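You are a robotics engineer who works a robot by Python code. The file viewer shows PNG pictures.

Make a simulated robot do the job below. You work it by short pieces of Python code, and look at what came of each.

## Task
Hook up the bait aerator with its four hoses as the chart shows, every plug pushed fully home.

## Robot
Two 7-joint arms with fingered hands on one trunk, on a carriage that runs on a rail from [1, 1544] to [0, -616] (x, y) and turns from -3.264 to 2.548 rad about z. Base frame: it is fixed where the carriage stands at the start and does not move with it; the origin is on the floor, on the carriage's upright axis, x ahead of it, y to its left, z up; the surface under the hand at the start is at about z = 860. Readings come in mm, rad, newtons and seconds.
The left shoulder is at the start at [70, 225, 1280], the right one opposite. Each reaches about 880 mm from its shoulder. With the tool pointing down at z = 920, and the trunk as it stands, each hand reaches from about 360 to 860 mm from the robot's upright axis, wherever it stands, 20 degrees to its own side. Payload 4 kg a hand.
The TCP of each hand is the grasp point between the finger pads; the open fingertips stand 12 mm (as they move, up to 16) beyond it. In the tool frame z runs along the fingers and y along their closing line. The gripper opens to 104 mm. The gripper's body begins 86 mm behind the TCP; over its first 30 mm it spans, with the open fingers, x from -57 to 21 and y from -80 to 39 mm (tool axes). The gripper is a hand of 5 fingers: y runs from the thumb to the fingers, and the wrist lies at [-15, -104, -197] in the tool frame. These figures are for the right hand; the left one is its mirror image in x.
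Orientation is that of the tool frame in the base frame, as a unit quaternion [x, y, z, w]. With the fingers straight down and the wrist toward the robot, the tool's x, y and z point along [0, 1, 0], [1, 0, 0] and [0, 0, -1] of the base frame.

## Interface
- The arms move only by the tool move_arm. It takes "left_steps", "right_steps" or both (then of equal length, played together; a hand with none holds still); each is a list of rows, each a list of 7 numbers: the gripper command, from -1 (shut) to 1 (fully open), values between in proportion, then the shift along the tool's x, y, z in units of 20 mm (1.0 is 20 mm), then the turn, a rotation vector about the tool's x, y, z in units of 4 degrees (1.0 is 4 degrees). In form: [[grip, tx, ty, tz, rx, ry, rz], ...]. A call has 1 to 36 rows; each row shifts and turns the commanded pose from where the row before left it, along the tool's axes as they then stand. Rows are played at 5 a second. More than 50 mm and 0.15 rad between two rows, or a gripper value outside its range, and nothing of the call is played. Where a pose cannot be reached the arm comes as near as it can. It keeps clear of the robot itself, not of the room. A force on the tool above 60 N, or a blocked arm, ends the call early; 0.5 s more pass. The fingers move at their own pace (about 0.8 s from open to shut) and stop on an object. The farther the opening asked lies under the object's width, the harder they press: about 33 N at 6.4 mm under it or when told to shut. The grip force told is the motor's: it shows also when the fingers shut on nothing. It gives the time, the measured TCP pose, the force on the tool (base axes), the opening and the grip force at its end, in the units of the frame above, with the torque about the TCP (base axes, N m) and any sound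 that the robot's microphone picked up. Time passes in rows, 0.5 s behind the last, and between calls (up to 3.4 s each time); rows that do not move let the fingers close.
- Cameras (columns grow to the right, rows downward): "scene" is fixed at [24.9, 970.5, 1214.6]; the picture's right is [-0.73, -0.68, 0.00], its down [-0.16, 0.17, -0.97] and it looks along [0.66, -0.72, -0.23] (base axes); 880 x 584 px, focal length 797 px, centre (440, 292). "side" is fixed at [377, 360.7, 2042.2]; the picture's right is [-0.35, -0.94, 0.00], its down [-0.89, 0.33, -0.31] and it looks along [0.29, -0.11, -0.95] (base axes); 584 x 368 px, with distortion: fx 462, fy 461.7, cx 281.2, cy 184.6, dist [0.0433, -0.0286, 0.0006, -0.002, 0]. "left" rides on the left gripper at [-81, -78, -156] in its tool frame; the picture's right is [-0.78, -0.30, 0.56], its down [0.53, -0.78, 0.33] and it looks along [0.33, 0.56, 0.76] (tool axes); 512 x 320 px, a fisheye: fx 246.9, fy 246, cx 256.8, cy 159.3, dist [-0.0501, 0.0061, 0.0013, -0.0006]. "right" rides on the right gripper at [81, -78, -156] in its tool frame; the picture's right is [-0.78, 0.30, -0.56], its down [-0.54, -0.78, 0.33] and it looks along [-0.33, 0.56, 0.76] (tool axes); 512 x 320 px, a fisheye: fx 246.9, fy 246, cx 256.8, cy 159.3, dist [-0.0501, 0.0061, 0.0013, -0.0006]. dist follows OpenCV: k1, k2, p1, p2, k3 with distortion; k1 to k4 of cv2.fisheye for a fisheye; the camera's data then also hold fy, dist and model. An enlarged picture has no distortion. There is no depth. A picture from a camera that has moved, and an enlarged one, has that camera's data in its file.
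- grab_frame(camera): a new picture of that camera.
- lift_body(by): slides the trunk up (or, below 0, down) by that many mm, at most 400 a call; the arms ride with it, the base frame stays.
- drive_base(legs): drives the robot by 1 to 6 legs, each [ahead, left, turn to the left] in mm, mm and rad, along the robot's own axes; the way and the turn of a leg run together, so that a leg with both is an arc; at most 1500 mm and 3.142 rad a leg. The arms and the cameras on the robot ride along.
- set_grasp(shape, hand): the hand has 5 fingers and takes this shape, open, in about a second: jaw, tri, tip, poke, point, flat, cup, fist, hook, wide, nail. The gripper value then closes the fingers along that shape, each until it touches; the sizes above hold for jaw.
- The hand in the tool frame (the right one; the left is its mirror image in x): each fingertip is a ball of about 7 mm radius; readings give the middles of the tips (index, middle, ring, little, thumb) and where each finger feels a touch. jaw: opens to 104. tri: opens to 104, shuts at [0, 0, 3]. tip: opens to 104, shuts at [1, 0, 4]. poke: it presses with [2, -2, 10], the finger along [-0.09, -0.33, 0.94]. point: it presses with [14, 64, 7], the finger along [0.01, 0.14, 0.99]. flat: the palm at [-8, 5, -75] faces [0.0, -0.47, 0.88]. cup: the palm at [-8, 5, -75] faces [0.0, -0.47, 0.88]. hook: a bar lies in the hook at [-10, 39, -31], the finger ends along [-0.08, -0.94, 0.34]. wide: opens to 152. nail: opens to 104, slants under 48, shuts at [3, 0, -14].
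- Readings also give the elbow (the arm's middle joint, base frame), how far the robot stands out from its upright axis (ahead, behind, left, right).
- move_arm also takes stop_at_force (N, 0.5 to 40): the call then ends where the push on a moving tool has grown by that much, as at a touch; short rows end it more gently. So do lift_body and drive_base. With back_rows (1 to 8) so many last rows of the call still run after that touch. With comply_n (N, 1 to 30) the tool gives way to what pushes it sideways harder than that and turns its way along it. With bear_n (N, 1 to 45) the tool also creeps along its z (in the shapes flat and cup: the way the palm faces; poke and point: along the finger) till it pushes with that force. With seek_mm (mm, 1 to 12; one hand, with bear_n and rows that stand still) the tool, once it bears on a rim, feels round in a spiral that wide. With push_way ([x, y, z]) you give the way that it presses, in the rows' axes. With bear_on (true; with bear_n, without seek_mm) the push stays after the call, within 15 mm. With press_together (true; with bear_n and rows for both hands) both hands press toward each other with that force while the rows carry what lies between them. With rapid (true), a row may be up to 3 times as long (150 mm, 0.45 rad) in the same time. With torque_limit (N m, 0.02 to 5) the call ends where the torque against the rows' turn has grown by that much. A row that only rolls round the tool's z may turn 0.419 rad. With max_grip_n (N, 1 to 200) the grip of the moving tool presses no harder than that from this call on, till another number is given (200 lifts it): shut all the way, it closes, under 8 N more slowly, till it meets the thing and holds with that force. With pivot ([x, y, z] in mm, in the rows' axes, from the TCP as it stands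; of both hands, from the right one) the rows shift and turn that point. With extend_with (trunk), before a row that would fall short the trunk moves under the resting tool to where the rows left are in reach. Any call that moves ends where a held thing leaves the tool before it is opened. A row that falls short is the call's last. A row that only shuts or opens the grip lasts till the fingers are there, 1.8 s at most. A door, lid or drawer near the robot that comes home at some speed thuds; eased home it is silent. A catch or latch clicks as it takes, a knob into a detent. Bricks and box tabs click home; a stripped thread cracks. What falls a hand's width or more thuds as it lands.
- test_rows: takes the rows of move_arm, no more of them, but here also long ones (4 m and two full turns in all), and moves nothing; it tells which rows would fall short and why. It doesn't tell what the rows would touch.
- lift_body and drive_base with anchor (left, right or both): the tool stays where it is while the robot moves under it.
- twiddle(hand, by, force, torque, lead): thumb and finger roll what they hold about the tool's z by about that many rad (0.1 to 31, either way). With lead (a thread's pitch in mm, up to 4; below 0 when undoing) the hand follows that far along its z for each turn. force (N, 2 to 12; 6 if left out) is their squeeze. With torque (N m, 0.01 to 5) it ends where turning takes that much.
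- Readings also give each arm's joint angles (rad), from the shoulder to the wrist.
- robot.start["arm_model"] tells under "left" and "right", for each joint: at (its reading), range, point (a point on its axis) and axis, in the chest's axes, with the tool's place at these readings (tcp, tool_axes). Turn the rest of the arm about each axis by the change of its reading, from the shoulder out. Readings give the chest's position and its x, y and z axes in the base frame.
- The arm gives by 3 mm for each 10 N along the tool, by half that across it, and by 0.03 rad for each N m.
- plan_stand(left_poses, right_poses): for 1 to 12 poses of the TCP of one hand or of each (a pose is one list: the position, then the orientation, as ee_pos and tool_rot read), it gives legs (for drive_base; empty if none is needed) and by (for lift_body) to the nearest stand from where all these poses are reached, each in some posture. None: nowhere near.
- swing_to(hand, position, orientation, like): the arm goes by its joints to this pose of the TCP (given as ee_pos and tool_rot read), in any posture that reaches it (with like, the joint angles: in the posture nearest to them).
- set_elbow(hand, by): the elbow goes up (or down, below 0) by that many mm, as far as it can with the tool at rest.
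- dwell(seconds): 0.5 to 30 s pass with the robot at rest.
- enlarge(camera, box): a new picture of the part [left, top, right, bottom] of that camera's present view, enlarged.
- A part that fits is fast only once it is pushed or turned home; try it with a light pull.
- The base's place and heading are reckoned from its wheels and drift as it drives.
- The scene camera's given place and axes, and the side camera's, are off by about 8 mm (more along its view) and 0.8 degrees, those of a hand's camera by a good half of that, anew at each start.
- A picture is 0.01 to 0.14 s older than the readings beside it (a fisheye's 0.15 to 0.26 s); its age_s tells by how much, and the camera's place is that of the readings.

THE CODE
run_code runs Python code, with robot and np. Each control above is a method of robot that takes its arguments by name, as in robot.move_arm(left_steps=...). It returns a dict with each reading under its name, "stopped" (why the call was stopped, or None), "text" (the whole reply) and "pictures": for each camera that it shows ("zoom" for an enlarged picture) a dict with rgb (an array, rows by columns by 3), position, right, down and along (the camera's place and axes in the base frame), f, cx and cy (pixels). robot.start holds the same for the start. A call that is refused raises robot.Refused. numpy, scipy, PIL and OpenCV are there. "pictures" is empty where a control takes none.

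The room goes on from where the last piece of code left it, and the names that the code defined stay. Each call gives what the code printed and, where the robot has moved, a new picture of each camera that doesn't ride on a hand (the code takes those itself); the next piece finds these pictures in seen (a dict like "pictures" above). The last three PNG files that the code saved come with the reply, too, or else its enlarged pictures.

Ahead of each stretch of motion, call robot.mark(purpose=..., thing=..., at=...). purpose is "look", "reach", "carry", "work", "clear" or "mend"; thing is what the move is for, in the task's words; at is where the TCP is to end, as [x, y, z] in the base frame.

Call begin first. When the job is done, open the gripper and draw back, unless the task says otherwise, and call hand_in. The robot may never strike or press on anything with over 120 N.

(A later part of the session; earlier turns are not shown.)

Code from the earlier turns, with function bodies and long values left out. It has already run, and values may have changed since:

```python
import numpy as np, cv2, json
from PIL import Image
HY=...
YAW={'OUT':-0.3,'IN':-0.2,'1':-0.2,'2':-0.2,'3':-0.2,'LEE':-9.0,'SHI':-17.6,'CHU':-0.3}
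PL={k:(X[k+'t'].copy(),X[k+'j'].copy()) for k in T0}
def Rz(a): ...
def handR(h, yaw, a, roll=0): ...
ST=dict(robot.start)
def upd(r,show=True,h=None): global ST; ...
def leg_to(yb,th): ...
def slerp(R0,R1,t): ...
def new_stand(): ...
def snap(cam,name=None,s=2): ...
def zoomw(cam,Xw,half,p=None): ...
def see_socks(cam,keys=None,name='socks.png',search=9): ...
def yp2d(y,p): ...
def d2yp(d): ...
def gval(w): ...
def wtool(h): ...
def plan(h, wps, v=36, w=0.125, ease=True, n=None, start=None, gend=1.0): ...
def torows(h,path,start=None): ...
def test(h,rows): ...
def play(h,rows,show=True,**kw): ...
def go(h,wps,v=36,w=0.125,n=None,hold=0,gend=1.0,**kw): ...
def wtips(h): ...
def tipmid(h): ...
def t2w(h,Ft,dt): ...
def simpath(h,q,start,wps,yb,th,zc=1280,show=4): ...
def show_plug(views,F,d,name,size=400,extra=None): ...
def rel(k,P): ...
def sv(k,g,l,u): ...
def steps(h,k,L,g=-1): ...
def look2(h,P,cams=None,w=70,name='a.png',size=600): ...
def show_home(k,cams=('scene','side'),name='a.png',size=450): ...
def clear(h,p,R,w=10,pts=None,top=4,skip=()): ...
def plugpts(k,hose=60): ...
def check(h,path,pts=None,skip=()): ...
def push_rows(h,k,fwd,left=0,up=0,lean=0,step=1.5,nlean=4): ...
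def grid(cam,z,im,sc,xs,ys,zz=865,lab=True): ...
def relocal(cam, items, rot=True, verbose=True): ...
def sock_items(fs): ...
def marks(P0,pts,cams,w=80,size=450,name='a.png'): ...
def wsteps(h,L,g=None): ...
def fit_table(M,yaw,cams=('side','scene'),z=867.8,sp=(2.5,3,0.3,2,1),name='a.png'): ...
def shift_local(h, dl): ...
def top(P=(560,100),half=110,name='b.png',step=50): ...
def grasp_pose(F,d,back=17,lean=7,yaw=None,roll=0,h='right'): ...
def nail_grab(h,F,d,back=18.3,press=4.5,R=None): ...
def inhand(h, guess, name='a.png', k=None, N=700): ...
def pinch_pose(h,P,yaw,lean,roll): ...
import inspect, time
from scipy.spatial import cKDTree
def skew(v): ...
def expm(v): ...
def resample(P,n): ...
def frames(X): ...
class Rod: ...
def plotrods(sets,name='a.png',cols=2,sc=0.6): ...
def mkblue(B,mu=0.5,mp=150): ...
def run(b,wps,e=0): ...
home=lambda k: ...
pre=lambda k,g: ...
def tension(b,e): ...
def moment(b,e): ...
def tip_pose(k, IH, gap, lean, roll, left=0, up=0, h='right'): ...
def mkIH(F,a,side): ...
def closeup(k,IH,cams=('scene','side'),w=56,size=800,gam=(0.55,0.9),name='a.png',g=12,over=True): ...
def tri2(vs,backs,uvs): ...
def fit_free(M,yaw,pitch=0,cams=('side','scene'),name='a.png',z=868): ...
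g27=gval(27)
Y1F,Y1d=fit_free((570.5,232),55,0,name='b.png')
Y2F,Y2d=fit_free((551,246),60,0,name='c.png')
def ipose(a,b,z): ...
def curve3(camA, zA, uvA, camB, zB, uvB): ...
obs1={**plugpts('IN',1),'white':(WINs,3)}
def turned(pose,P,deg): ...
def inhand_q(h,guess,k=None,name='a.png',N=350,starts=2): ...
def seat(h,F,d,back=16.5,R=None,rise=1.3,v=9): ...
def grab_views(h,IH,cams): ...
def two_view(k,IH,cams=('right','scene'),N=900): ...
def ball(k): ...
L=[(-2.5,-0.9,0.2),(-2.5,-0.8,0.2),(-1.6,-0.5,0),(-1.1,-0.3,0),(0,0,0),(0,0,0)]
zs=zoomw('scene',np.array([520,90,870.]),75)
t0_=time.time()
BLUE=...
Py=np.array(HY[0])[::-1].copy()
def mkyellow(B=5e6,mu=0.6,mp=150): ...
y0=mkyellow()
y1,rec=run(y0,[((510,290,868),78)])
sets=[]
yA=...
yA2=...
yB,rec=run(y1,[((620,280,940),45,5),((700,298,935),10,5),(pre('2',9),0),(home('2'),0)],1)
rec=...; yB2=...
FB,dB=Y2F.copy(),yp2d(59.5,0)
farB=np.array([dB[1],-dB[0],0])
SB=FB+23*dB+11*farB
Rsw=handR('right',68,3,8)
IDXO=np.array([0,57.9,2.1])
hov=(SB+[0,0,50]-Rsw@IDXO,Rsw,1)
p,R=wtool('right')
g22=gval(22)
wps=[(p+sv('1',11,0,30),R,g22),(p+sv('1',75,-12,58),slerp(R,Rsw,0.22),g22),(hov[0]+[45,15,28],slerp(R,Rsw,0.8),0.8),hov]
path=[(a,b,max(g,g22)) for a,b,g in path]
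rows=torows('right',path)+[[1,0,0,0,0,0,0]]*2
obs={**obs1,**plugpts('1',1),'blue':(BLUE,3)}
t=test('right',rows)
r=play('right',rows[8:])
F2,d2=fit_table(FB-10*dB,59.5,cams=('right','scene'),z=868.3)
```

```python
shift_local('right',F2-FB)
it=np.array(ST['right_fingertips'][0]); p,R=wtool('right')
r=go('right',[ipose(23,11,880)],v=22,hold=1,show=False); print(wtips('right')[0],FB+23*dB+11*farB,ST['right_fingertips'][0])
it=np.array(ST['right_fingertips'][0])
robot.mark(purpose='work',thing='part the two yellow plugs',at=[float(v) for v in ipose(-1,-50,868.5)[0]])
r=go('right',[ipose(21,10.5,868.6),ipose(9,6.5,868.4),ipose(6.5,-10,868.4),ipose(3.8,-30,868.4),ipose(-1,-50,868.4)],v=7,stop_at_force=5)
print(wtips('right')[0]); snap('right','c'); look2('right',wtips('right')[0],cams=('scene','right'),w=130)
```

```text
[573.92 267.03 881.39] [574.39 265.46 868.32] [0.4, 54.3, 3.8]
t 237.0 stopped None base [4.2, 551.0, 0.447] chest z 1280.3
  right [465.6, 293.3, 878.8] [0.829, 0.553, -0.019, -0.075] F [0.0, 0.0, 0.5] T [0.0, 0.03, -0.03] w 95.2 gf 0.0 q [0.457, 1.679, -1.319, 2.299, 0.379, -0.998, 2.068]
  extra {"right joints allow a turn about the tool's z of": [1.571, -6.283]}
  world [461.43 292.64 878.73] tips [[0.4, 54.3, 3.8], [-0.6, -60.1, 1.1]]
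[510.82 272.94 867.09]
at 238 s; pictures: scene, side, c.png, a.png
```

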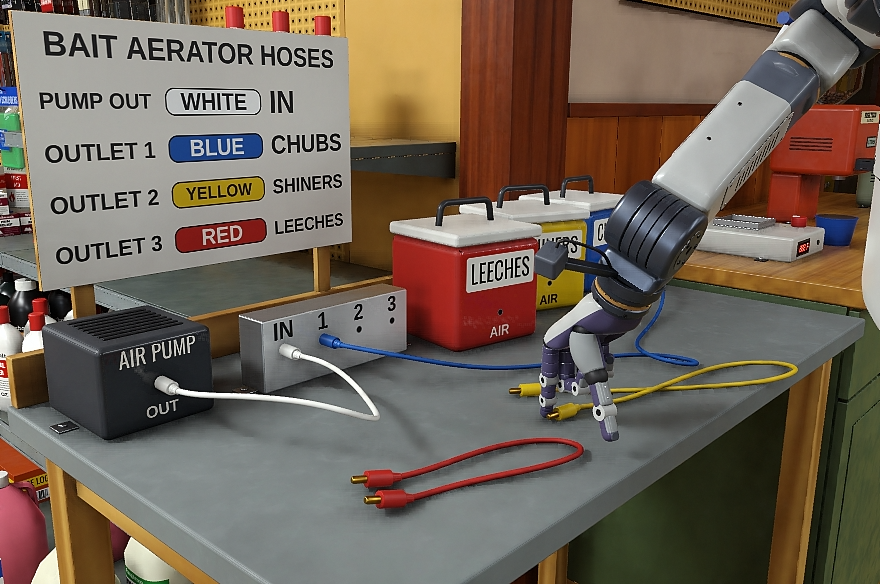

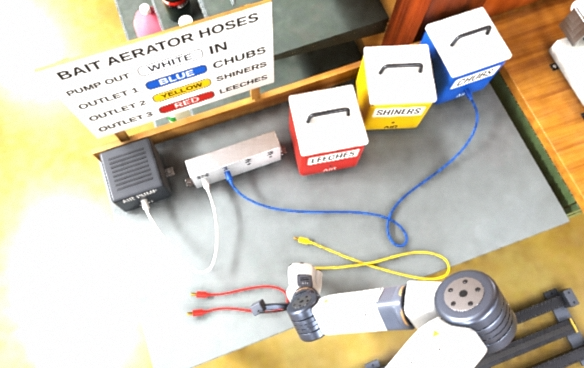

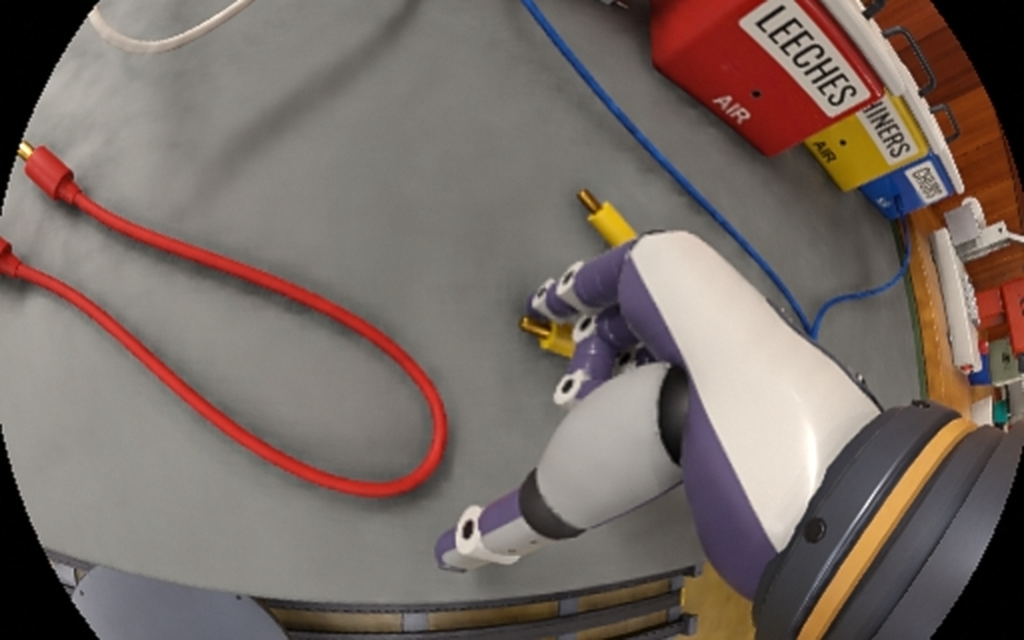

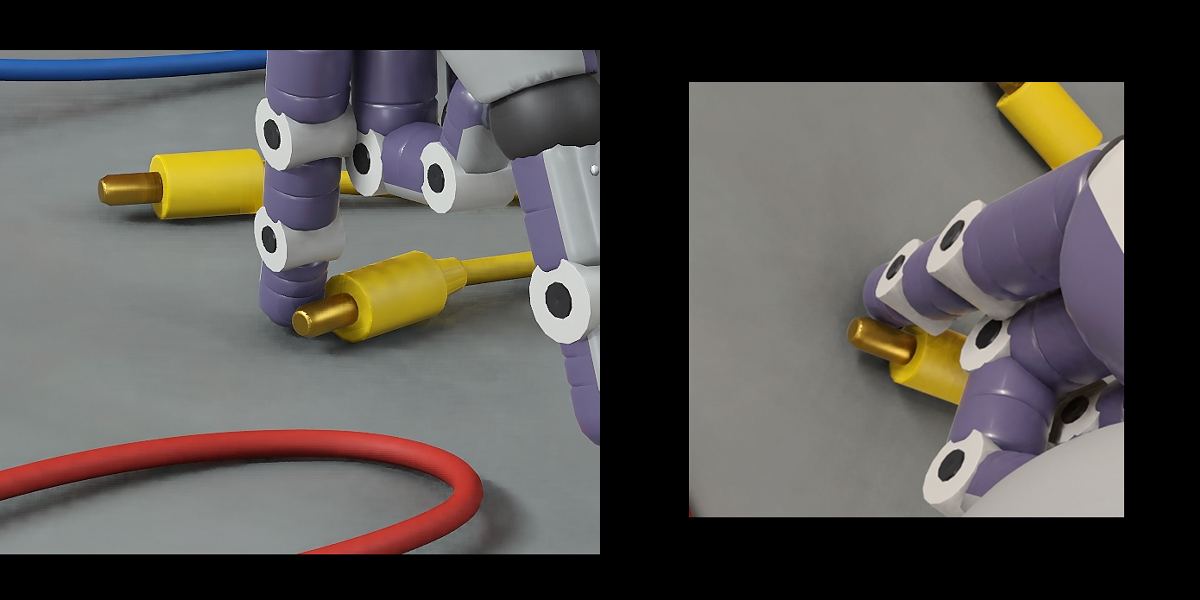

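```python
FB,dB=fit_free((497,260),76,-5,cams=('scene','right'),name='b.png')
Gp,Rg,tcp=grasp_pose(FB,yp2d(d2yp(dB)[0]-2,0),lean=12); p,R=wtool('right')
robot.mark(purpose='reach',thing='near yellow plug',at=[float(v) for v in tcp])
r=go('right',[(p+[8,-2,14],R,1),(tcp+[0,0,28],Rg,g27)],v=16,hold=4)
F2,d2=fit_table(FB-10*dB,d2yp(dB)[0],cams=('right','scene'),z=868); print('dl',F2-FB); snap('right','c'); print(wtips('right')[[0,4]])
```

```text
[499.69 271.53 868.13] [81.05  0.4 ] 0.549
t 242.6 stopped None base [4.2, 551.0, 0.447] chest z 1278.4
  right [500.2, 256.1, 880.4] [0.768, 0.632, 0.082, -0.065] F [-0.7, 0.5, -0.1] T [0.0, 0.01, 0.0] w 25.0 gf 0.2 q [0.539, 1.801, -1.538, 2.168, -0.119, -0.599, 2.325]
  extra {'left_mean force': [0.15, -0.06, -0.07], 'right_mean force': [0.07, 0.19, 0.07], "right joints allow a turn about the tool's z of": [1.92, -0.524]}
  world [496.02 255.43 880.33] tips [[2.9, 16.9, -14.9], [1.1, -20.7, -15.2]]
[499.73 269.89 868.4 ] [79.02  2.01] 0.679
dl [ 0.04 -1.64  0.26]
[[512.49 251.92 895.57]
 [475.25 257.39 895.35]]
at 243 s; pictures: scene, side, b.png, a.png, c.png
```

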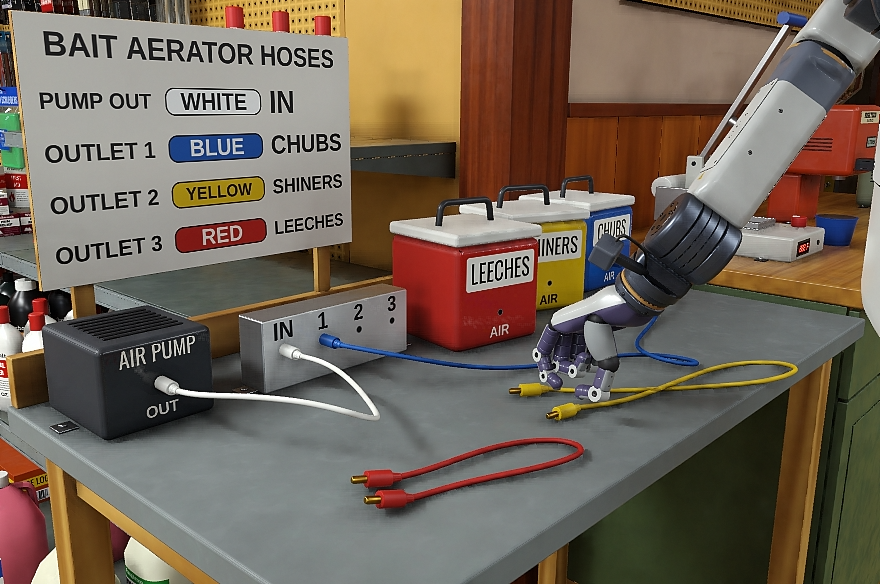

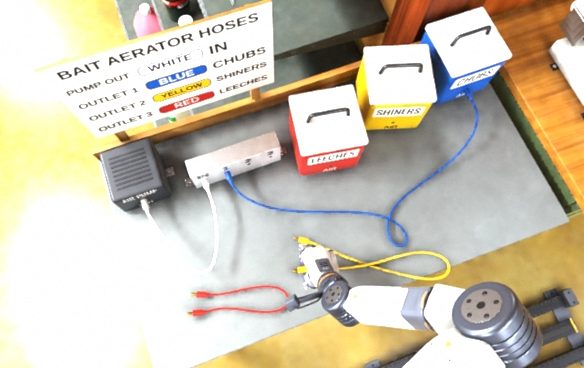

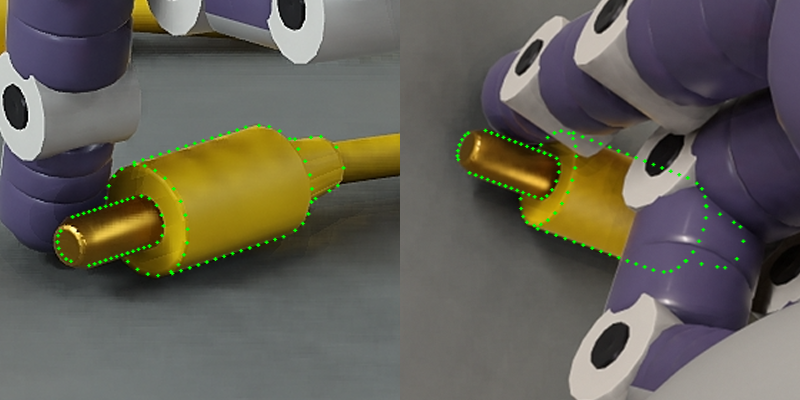

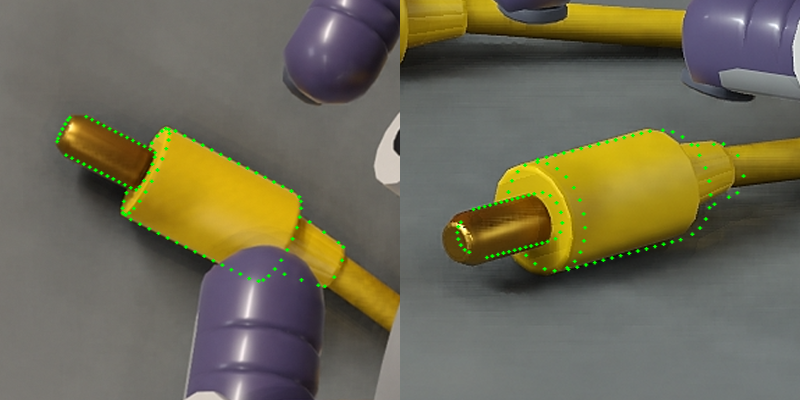

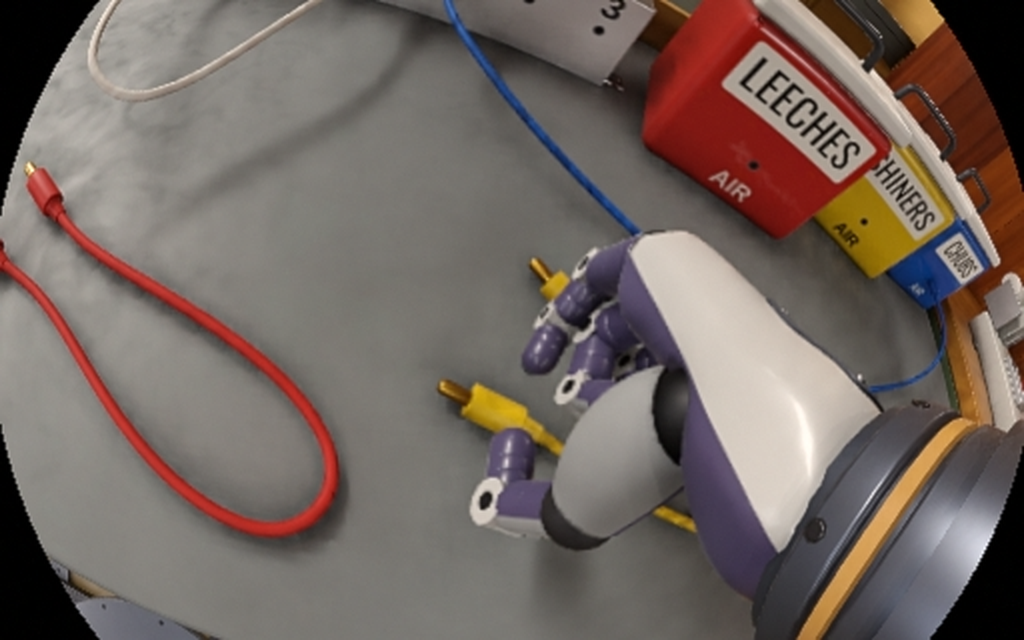

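```python
y1,rec=run(y0,[(F2+14*d2,79),]); y1,rec=run(y1,[(Y1F+14*Y1d,55.3)],1); y1.free(0); y1.free(1); y1.settle(20); sets=[]
for hd,x_,z_ in((15,665,945),(30,655,950)):
    b=y1; recs=[BLUE,b.nodes()]
    for w in [((560,285,935),60,5),((x_,250,z_),hd,5),((x_,140,z_),hd,5),((x_,30,z_),hd,5),((x_,-70,z_),hd,5),(pre('SHI',70)+[0,0,4],YAW['SHI'],5),(home('SHI'),YAW['SHI'])]:
        b,rec=run(b,[w]); recs.append(rec[-1]); print(hd,np.round(w[0]),moment(b,0))
    print('Y1 at',b.nodes()[-1]); sets.append((str(hd),recs))
plotrods(sets)
IHn=mkIH((19.5,-2.3,-11.5),8,-3); mid_=pinch_pose('right',(630,240,945),20,12,6); gp=grasp_pose(F2,d2,lean=12)
print(min(clear('right',mid_[0]+[0,dy,0],mid_[1],pts={'blue':(BLUE,3)})[0] for dy in range(0,-340,-20)))
qh=simpath('right',ST['right_joint angles'],wtool('right'),[(gp[2],gp[1]),(gp[2]+[10,0,40],gp[1]),mid_],551,25.6,1278,show=99)
for yb in(200,230,260):
  s2=(mid_[0]+[0,yb-551,0],mid_[1]); fin=tip_pose('SHI',IHn,-14,12,10); pr_=tip_pose('SHI',IHn,70,10,8); simpath('right',qh,s2,[pr_,fin],yb,26,1278,show=99)
print(clear('right',*fin,top=6),clear('right',*pr_,top=3),clear('right',*tip_pose('SHI',IHn,7,7,10),top=4))
```

```text
15 [560 285 935] [13.25 -8.32  7.27]
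15 [665 250 945] [  3.84 -18.54  32.1 ]
15 [665 140 945] [  9.55 -19.9  -11.4 ]
15 [665  30 945] [  7.89 -13.94 -10.42]
15 [665 -70 945] [ 12.68 -15.6  -24.84]
15 [710. -83. 914.] [ -3.91 -11.06  11.13]
15 [ 790. -109.  910.] [ -4.41 -16.26   7.5 ]
Y1 at [575.93 225.23 866.32]
30 [560 285 935] [13.25 -8.32  7.27]
30 [655 250 950] [  8.75 -16.45  20.31]
30 [655 140 950] [ 14.58 -17.7  -12.67]
30 [655  30 950] [ 10.76 -12.2  -15.64]
30 [655 -70 950] [ 17.12 -12.16 -29.42]
30 [710. -83. 914.] [ -5.05 -11.24  18.95]
30 [ 790. -109.  910.] [ -4.33 -16.36  12.67]
Y1 at [568.21 197.39 866.3 ]
(52.6, 'LEE', 2)
0 [ 0.54  1.74 -1.59  2.12 -0.2  -0.62  2.4 ] err 0.0 step 0.08 elb [  50. -563.   33.]
11 [ 0.68  1.49 -1.1   1.88  0.79 -1.35  2.31] err 0.0 step 0.03 elb [ 105. -563.  -28.]
0 [ 0.68  1.46 -1.09  1.87  0.8  -1.4   2.37] err 0.0 step 0.06 elb [ 111. -561.  -36.]
9 [ 0.92  0.92 -0.97  0.99  0.77 -1.63  2.46] err 0.0 step 0.09 elb [ 251. -486. -122.]
0 [ 0.68  1.48 -1.09  1.87  0.8  -1.38  2.36] err 0.0 step 0.05 elb [ 108. -562.  -33.]
9 [ 0.91  0.97 -0.97  0.97  0.78 -1.59  2.42] err 0.0 step 0.09 elb [ 240. -495. -118.]
0 [ 0.67  1.48 -1.09  1.87  0.81 -1.38  2.36] err 0.0 step 0.05 elb [ 107. -562.  -32.]
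9 [ 0.9   1.   -0.97  0.94  0.8  -1.55  2.37] err 0.0 step 0.09 elb [ 232. -502. -113.]
[(5.7, 'SHI', 5), (14.8, 'SHIlid', 21), (15.3, 'LEElid', 24), (16.0, 'SHIhandle', 26), (19.8, 'LEEhandle', 25), (28.4, 'LEE', 24)] [(17.6, 'LEElid', 24), (31.6, 'LEE', 24), (34.3, 'SHIlid', 26)] [(16.8, 'SHIlid', 26), (18.5, 'LEElid', 24), (22.5, 'SHIhandle', 26), (25.5, 'SHI', 6)]
at 243 s; pictures: a.png
```

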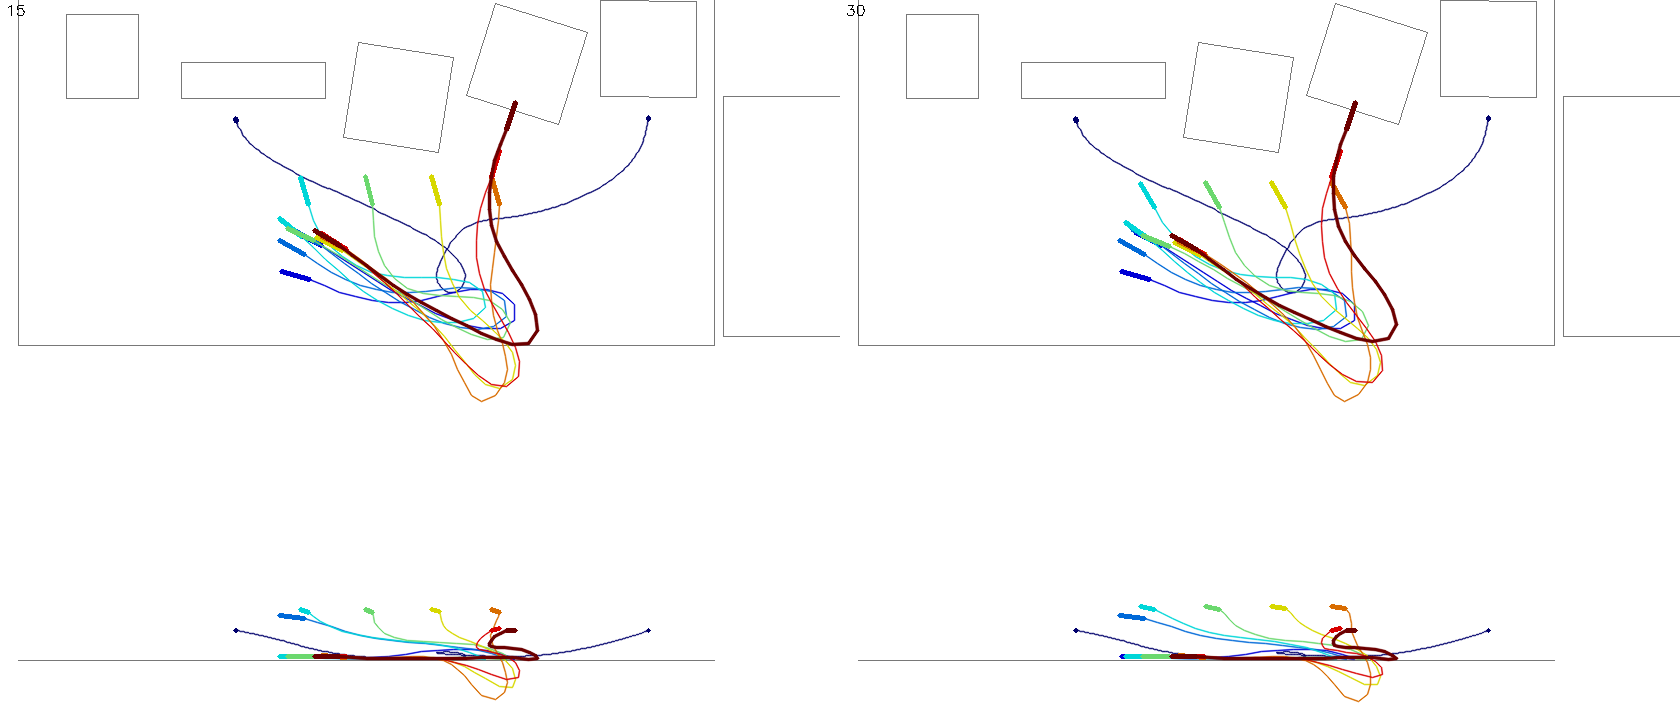

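```python
yw=d2yp(d2)[0]; r=seat('right',F2,yp2d(yw,0),R=handR('right',yw,12,0))
IH=inhand_q('right',IHn)
vs=look2('right',tipmid('right'),cams=('scene',),w=70,size=800,name='b.png')
```

```text
down [498.3  253.91 868.38] err [-1.71 -0.22] None
touch [[517.59 251.17 866.46]
 [475.37 258.81 866.88]] F [-0.05, -0.13, 4.0] tcp z 852.5282721930195
t 247.6 stopped None base [4.2, 550.9, 0.447] chest z 1278.4
  right [503.5, 257.6, 854.2] [0.765, 0.636, 0.082, -0.066] F [-0.2, -0.3, 0.7] T [0.0, -0.03, 0.0] w 8.4 gf 9.1 q [0.538, 1.728, -1.576, 2.101, -0.194, -0.606, 2.381]
  extra {'left_mean force': [-0.31, -0.09, -0.01], 'right_mean force': [0.02, -0.28, 0.01], 'right_touch': [[3.4, 6.3, -12.5], None, None, None, [2.5, -9.0, -13.6]], "right joints allow a turn about the tool's z of": [1.92, -0.349]}
  world [499.32 256.93 854.13] tips [[3.9, 11.2, -13.1], [3.7, -14.4, -15.4]]
rose 1.6000000000000227 tips [[510.48 255.94 867.79]
 [485.18 259.97 869.91]]
tool F [13.9 -2.3 -9.1] a 10.1 side -1.0 axis - tips [-0.52  3.35] score 0.68 world yaw/pitch [80.42  1.93] took 5.2
at 248 s; pictures: scene, side, a.png, b.png
```

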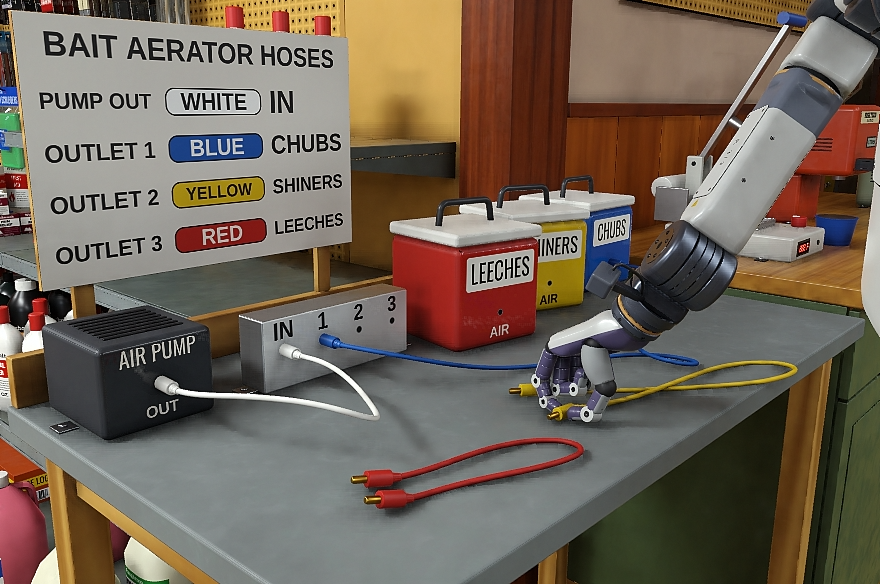

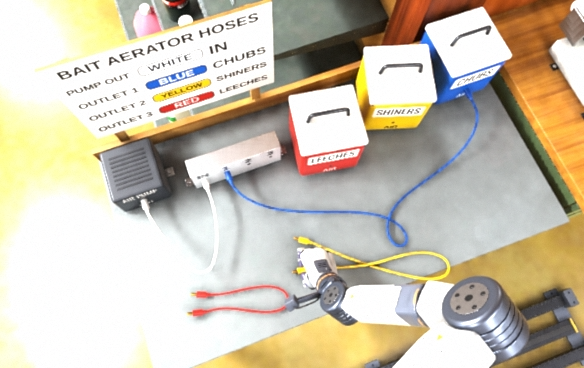

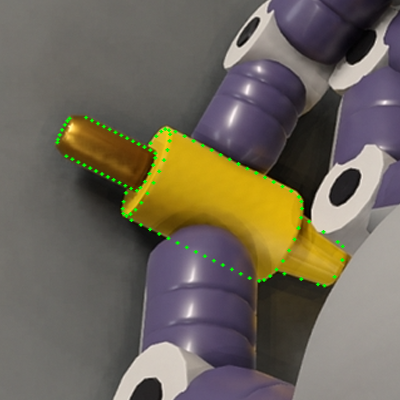

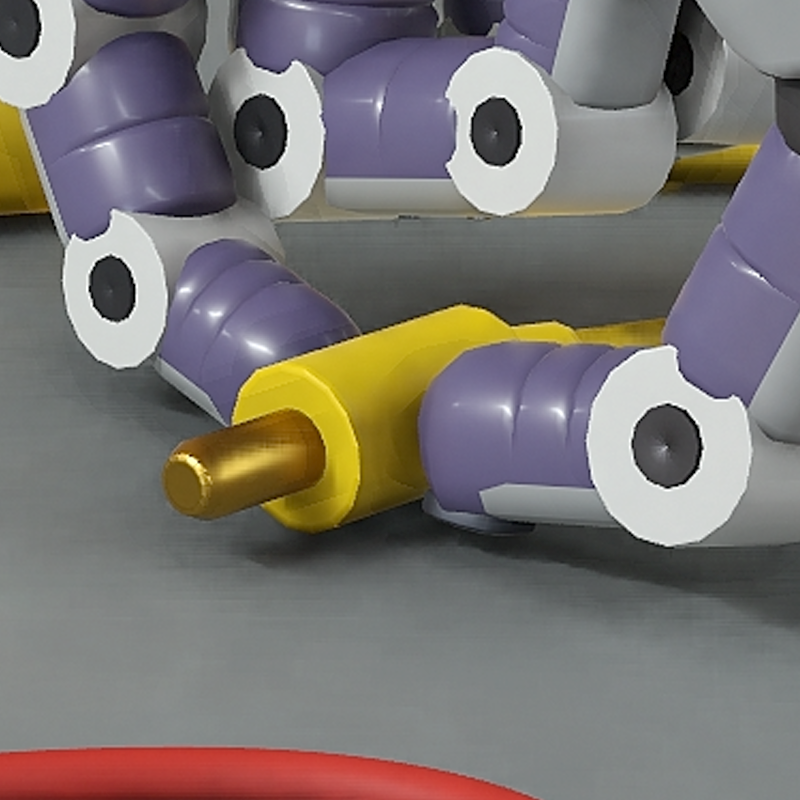

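```python
F,d=t2w('right',*IH); d=yp2d(d2yp(d)[0],0); tgt=tipmid('right')-6.3*d+[0,0,-0.7]; g19=gval(20)
robot.mark(purpose='mend',thing='grip on the yellow plug, 6 mm further back',at=[float(v) for v in wtool('right')[0]-6.3*d])
p0,_=wtool('right'); pt=p0-6.3*d+[0,0,-0.7]
r=play('right',wsteps('right',[(0,0,0),(0,0,0),-3*d,-3.3*d+[0,0,-0.5],(0,0,0)],g19),show=False); e=pt-wtool('right')[0]; print('err',e,r['right_ft_force'])
r=play('right',wsteps('right',[e*0.9],g19)+[[-1,0,0,0,0,0,0]]*4,max_grip_n=9); print('err',pt-wtool('right')[0],wtips('right')[[0,4]])
IH=inhand_q('right',IHn)
vs=look2('right',tipmid('right'),cams=('scene',),w=70,size=800,name='b.png')
```

```text
err [ 0.55  1.49 -1.5 ] [0.3, -0.4, 0.4]
t 251.5 stopped None base [4.2, 551.0, 0.447] chest z 1278.4
  right [502.1, 251.0, 852.5] [0.765, 0.636, 0.082, -0.066] F [-0.7, -0.4, -0.1] T [-0.01, -0.02, 0.02] w 9.5 gf 9.1 q [0.536, 1.733, -1.583, 2.089, -0.215, -0.59, 2.4]
  extra {'left_mean force': [0.15, -0.02, -0.13], 'right_mean force': [-0.47, -0.08, 0.19], 'right_touch': [[3.4, 6.9, -14.0], None, None, None, [2.8, -7.4, -15.1]], "right joints allow a turn about the tool's z of": [1.92, -0.349]}
  world [497.92 250.33 852.43] tips [[2.8, 11.1, -12.7], [2.4, -14.3, -14.4]]
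err [0.35 0.39 1.  ] [[508.8  248.38 865.47]
 [483.69 252.3  866.96]]
tool F [ 22.85  -1.74 -12.26] a 8.6 side -1.6 axis - tips [ 0.44 -1.76] score 0.69 world yaw/pitch [81.08  3.51] took 4.8
at 252 s; pictures: scene, side, a.png, b.png
```

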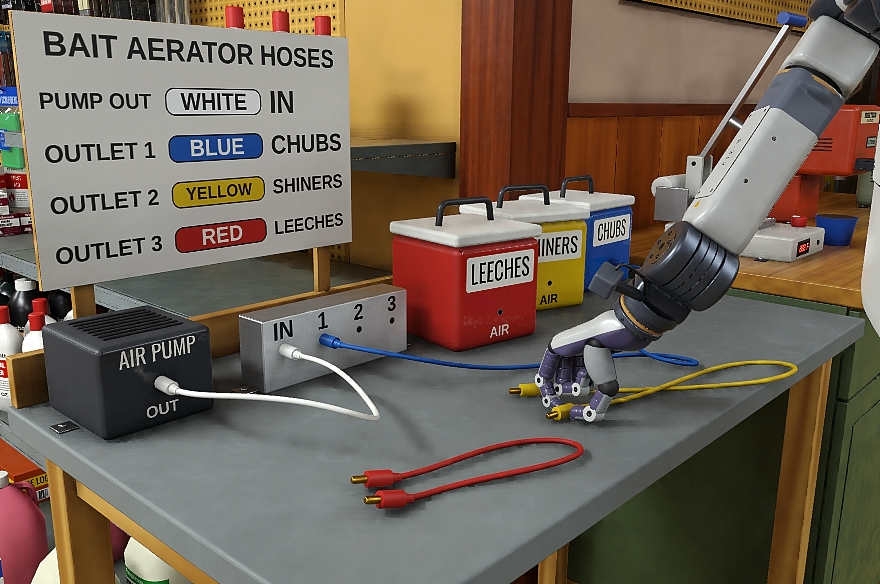

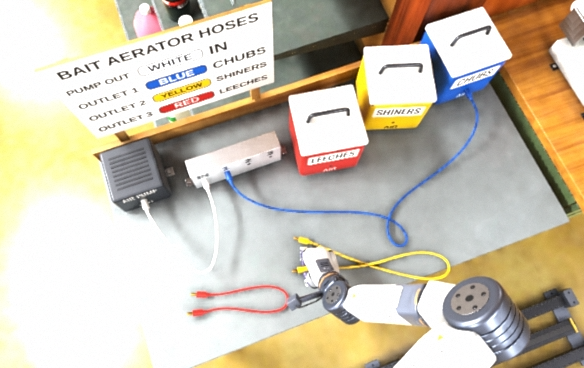

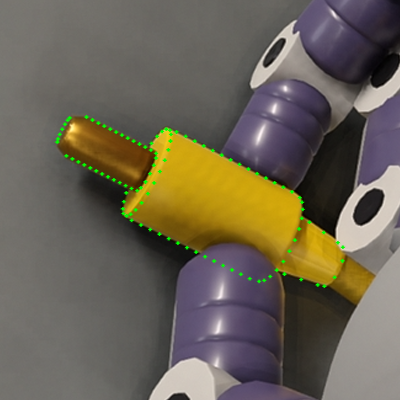

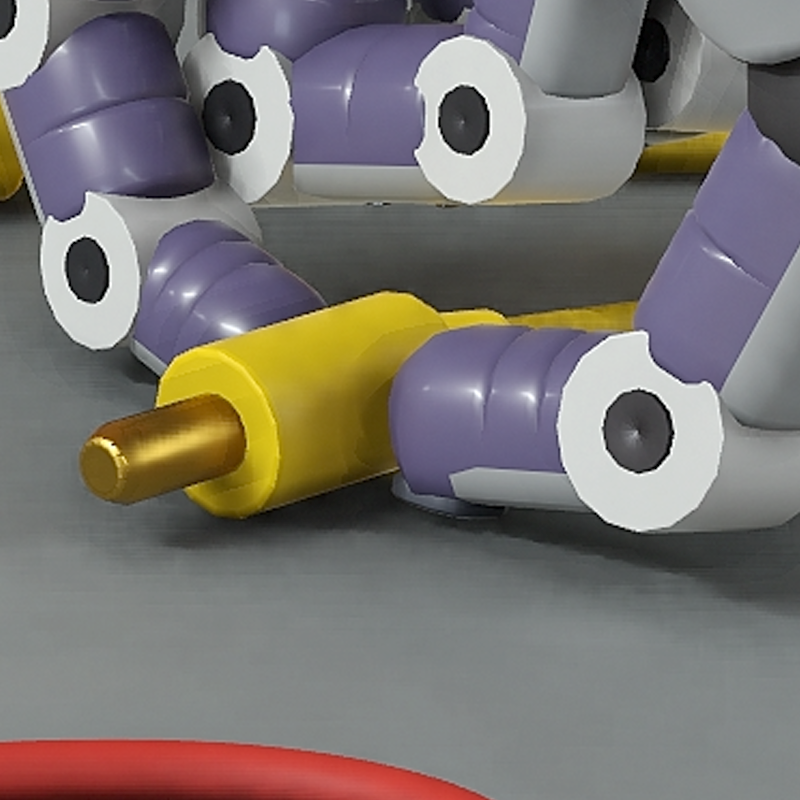

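```python
IH=mkIH((20.2,-2.0,-10.8),8.5,-1.6)
robot.mark(purpose='carry',thing='yellow hose plug to SHINERS',at=[float(v) for v in tip_pose('SHI',IH,7,7,10)[0]])
p,R=wtool('right'); mid_=pinch_pose('right',(630,240,945),20,12,6)
r=go('right',[(p+[2,2,18],R),pinch_pose('right',(545,258,928),60,12,2),mid_],v=28,w=0.12,max_grip_n=13)
if r and not r['stopped']:
    r=upd(robot.drive_base(legs=[leg_to(238,26)]),h='right'); new_stand()
    if not r['stopped']:
        r=go('right',[tip_pose('SHI',IH,75,11,8,up=4)],v=25,w=0.11,hold=2)
fs=see_socks('right',['SHI'],search=16); vs=grab_views('right',IH,('right','scene')); snap('right','c')
F,d=t2w('right',*IH); show_plug(vs,F,d,'a.png',500)
```

```text
t 254.1 stopped None base [4.2, 551.0, 0.447] chest z 1278.4
  right [635.0, 242.0, 929.6] [0.977, 0.179, 0.089, -0.069] F [0.4, 0.3, -0.5] T [-0.05, 0.0, 0.02] w 8.5 gf 13.0 q [0.709, 1.478, -1.115, 1.861, 0.799, -1.356, 2.292]
  extra {'right_touch': [[3.7, 6.9, -13.5], None, None, None, [3.0, -8.1, -15.5]], "right joints allow a turn about the tool's z of": [1.222, -6.283]}
  world [630.82 241.3  929.53] tips [[3.6, 11.2, -12.8], [2.1, -12.8, -15.2]]
t 256.9 stopped None base [1.7, 240.1, 0.449] chest z 1278.8
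  right [634.6, -65.3, 929.5] [0.977, 0.181, 0.091, -0.069] F [-0.1, 0.4, 0.8] T [-0.01, -0.03, -0.03] w 8.6 gf 12.9 q [0.709, 1.478, -1.115, 1.862, 0.798, -1.356, 2.292]
  extra {'right_touch': [[4.1, 8.0, -13.7], None, None, None, [4.3, -7.9, -15.3]]}
t 259.1 stopped None base [1.7, 240.0, 0.449] chest z 1277.0
  right [676.9, -70.5, 897.9] [0.978, -0.17, 0.106, -0.05] F [0.8, 0.8, 0.5] T [-0.01, -0.01, -0.03] w 8.8 gf 13.6 q [0.784, 1.162, -1.025, 1.429, 0.899, -1.698, 2.665]
  extra {'left_mean force': [-0.01, -0.19, 0.19], 'right_mean force': [0.16, 0.11, -0.13], 'right_touch': [[3.1, 7.2, -13.9], None, None, None, [3.5, -7.7, -15.4]], "right joints allow a turn about the tool's z of": [0.698, -6.283]}
  world [676.82 -71.34 897.83] tips [[3.2, 11.1, -13.7], [2.8, -13.3, -15.0]]
right SHI True d [-19.95 -43.86] score 1.45 ratio 1.34
at 259 s; pictures: scene, side, socks.png, c.png, a.png
```

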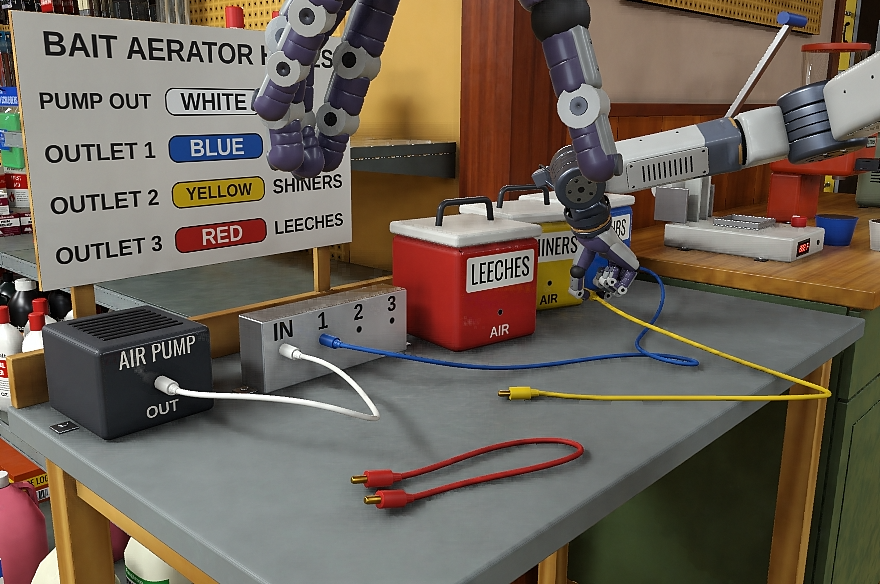

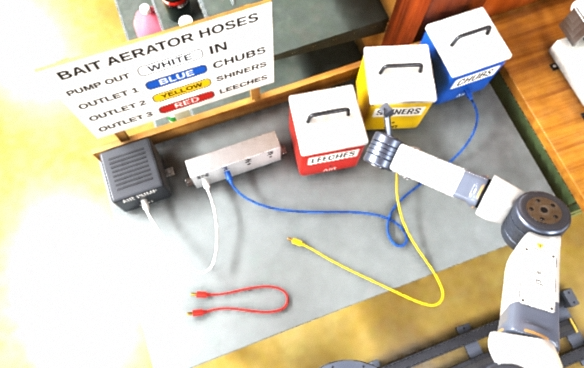

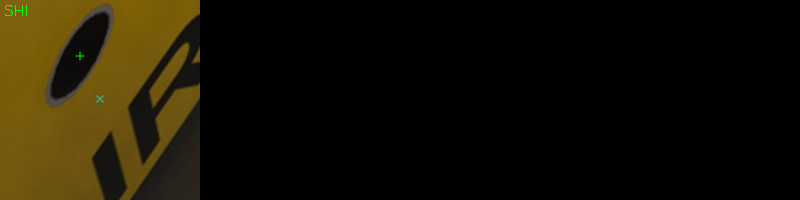

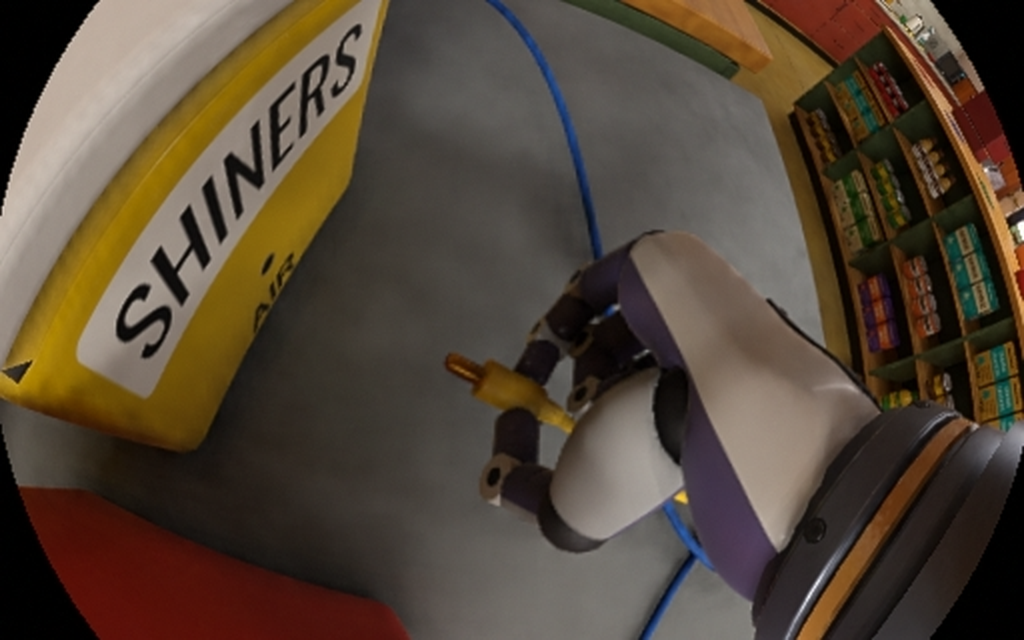

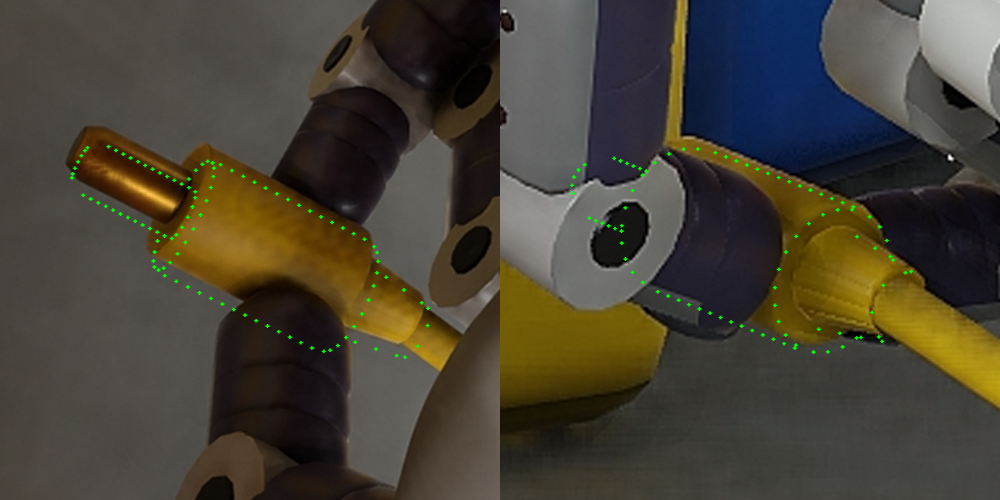

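```python
relocal('right',sock_items(fs),rot=False)
IH=two_view('SHI',IH,N=1000); print(ST['right_fingertips'])
for lean in(5,8,11): 
    a=tip_pose('SHI',IH,-5,lean,10); print(lean,d2yp(a[1]@IH[1]),clear('right',*a,top=4))
```

```text
local shift [-2.3   3.54  0.05] turn 0.0 resid [0.11]
tool (array([ 22.09,  -1.14, -11.72]), array([ 0.99, -0.02,  0.15])) yaw/pitch [-18.08   2.44] 0.49 BALL [78.31  2.44  4.18] tail [123.27   2.81   2.26] pinch [108.53   3.1    2.62]
[[3.2, 11.1, -13.7], [-8.1, -3.4, -57.8], [-25.5, -3.9, -64.8], [-37.1, -4.8, -70.1], [2.8, -13.3, -15.0]]
5 [-17.6   -3.44] [(8.7, 'SHIhandle', 26), (13.7, 'SHIlid', 21), (15.4, 'SHI', 7), (21.6, 'LEEhandle', 25)]
8 [-17.6   -0.44] [(17.1, 'SHIlid', 26), (17.2, 'SHIhandle', 26), (17.7, 'SHI', 5), (18.4, 'LEElid', 24)]
11 [-17.6    2.56] [(15.0, 'LEElid', 24), (18.0, 'SHI', 5), (18.3, 'SHIlid', 26), (25.8, 'SHIhandle', 26)]
at 259 s; pictures: a.png
```

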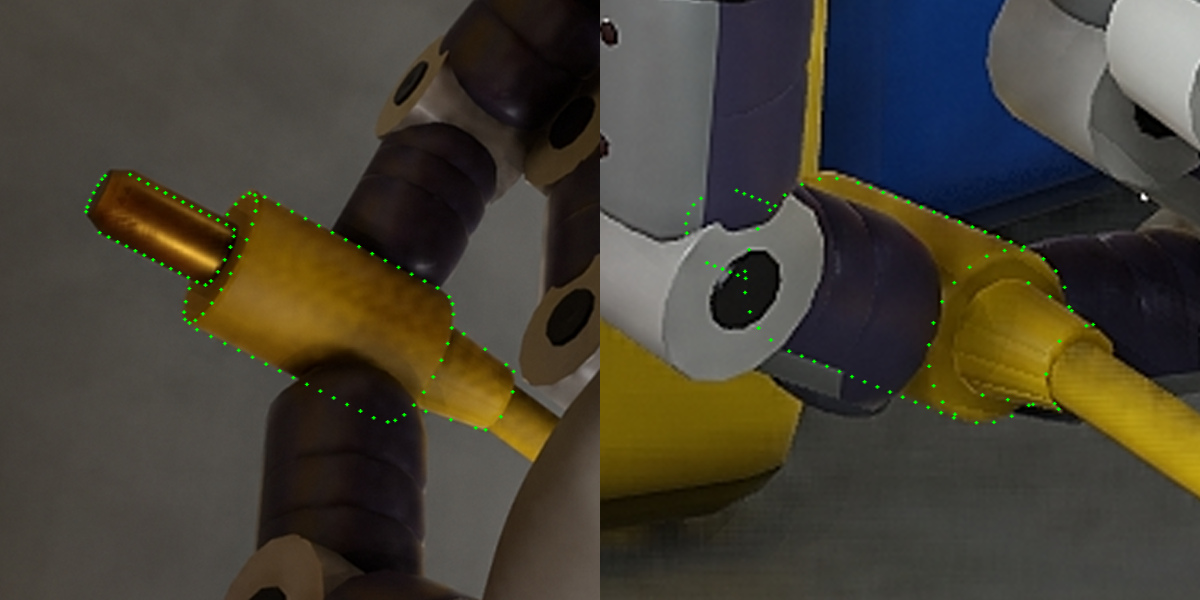

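```python
a=tip_pose('SHI',IH,7,9,10); check('right',plan('right',[a],v=20))
r=go('right',[a],v=20,hold=2); print('ball',ball('SHI'))
vs,backs=closeup('SHI',IH,w=80,g=22,gam=(0.7,0.9))
```

```text
min clearance (10.5, 'LEElid', 24) row 2 of 5
t 261.0 stopped None base [1.7, 240.0, 0.449] chest z 1277.0
  right [740.1, -94.9, 893.9] [0.979, -0.166, 0.092, -0.073] F [0.7, 0.0, 0.7] T [-0.04, 0.01, 0.02] w 8.8 gf 12.8 q [0.894, 1.031, -1.007, 1.056, 0.862, -1.606, 2.395]
  extra {'left_mean force': [-0.2, 0.1, -0.32], 'right_mean force': [0.3, -0.42, -0.07], 'right_touch': [[3.0, 6.7, -13.4], None, None, None, [2.3, -7.9, -15.6]], "right joints allow a turn about the tool's z of": [0.698, -1.92]}
  world [737.72 -92.22 893.87] tips [[3.2, 11.1, -13.7], [2.8, -13.3, -15.0]]
ball [10.15 -1.92 -0.91]
at 261 s; pictures: scene, side, a.png
```

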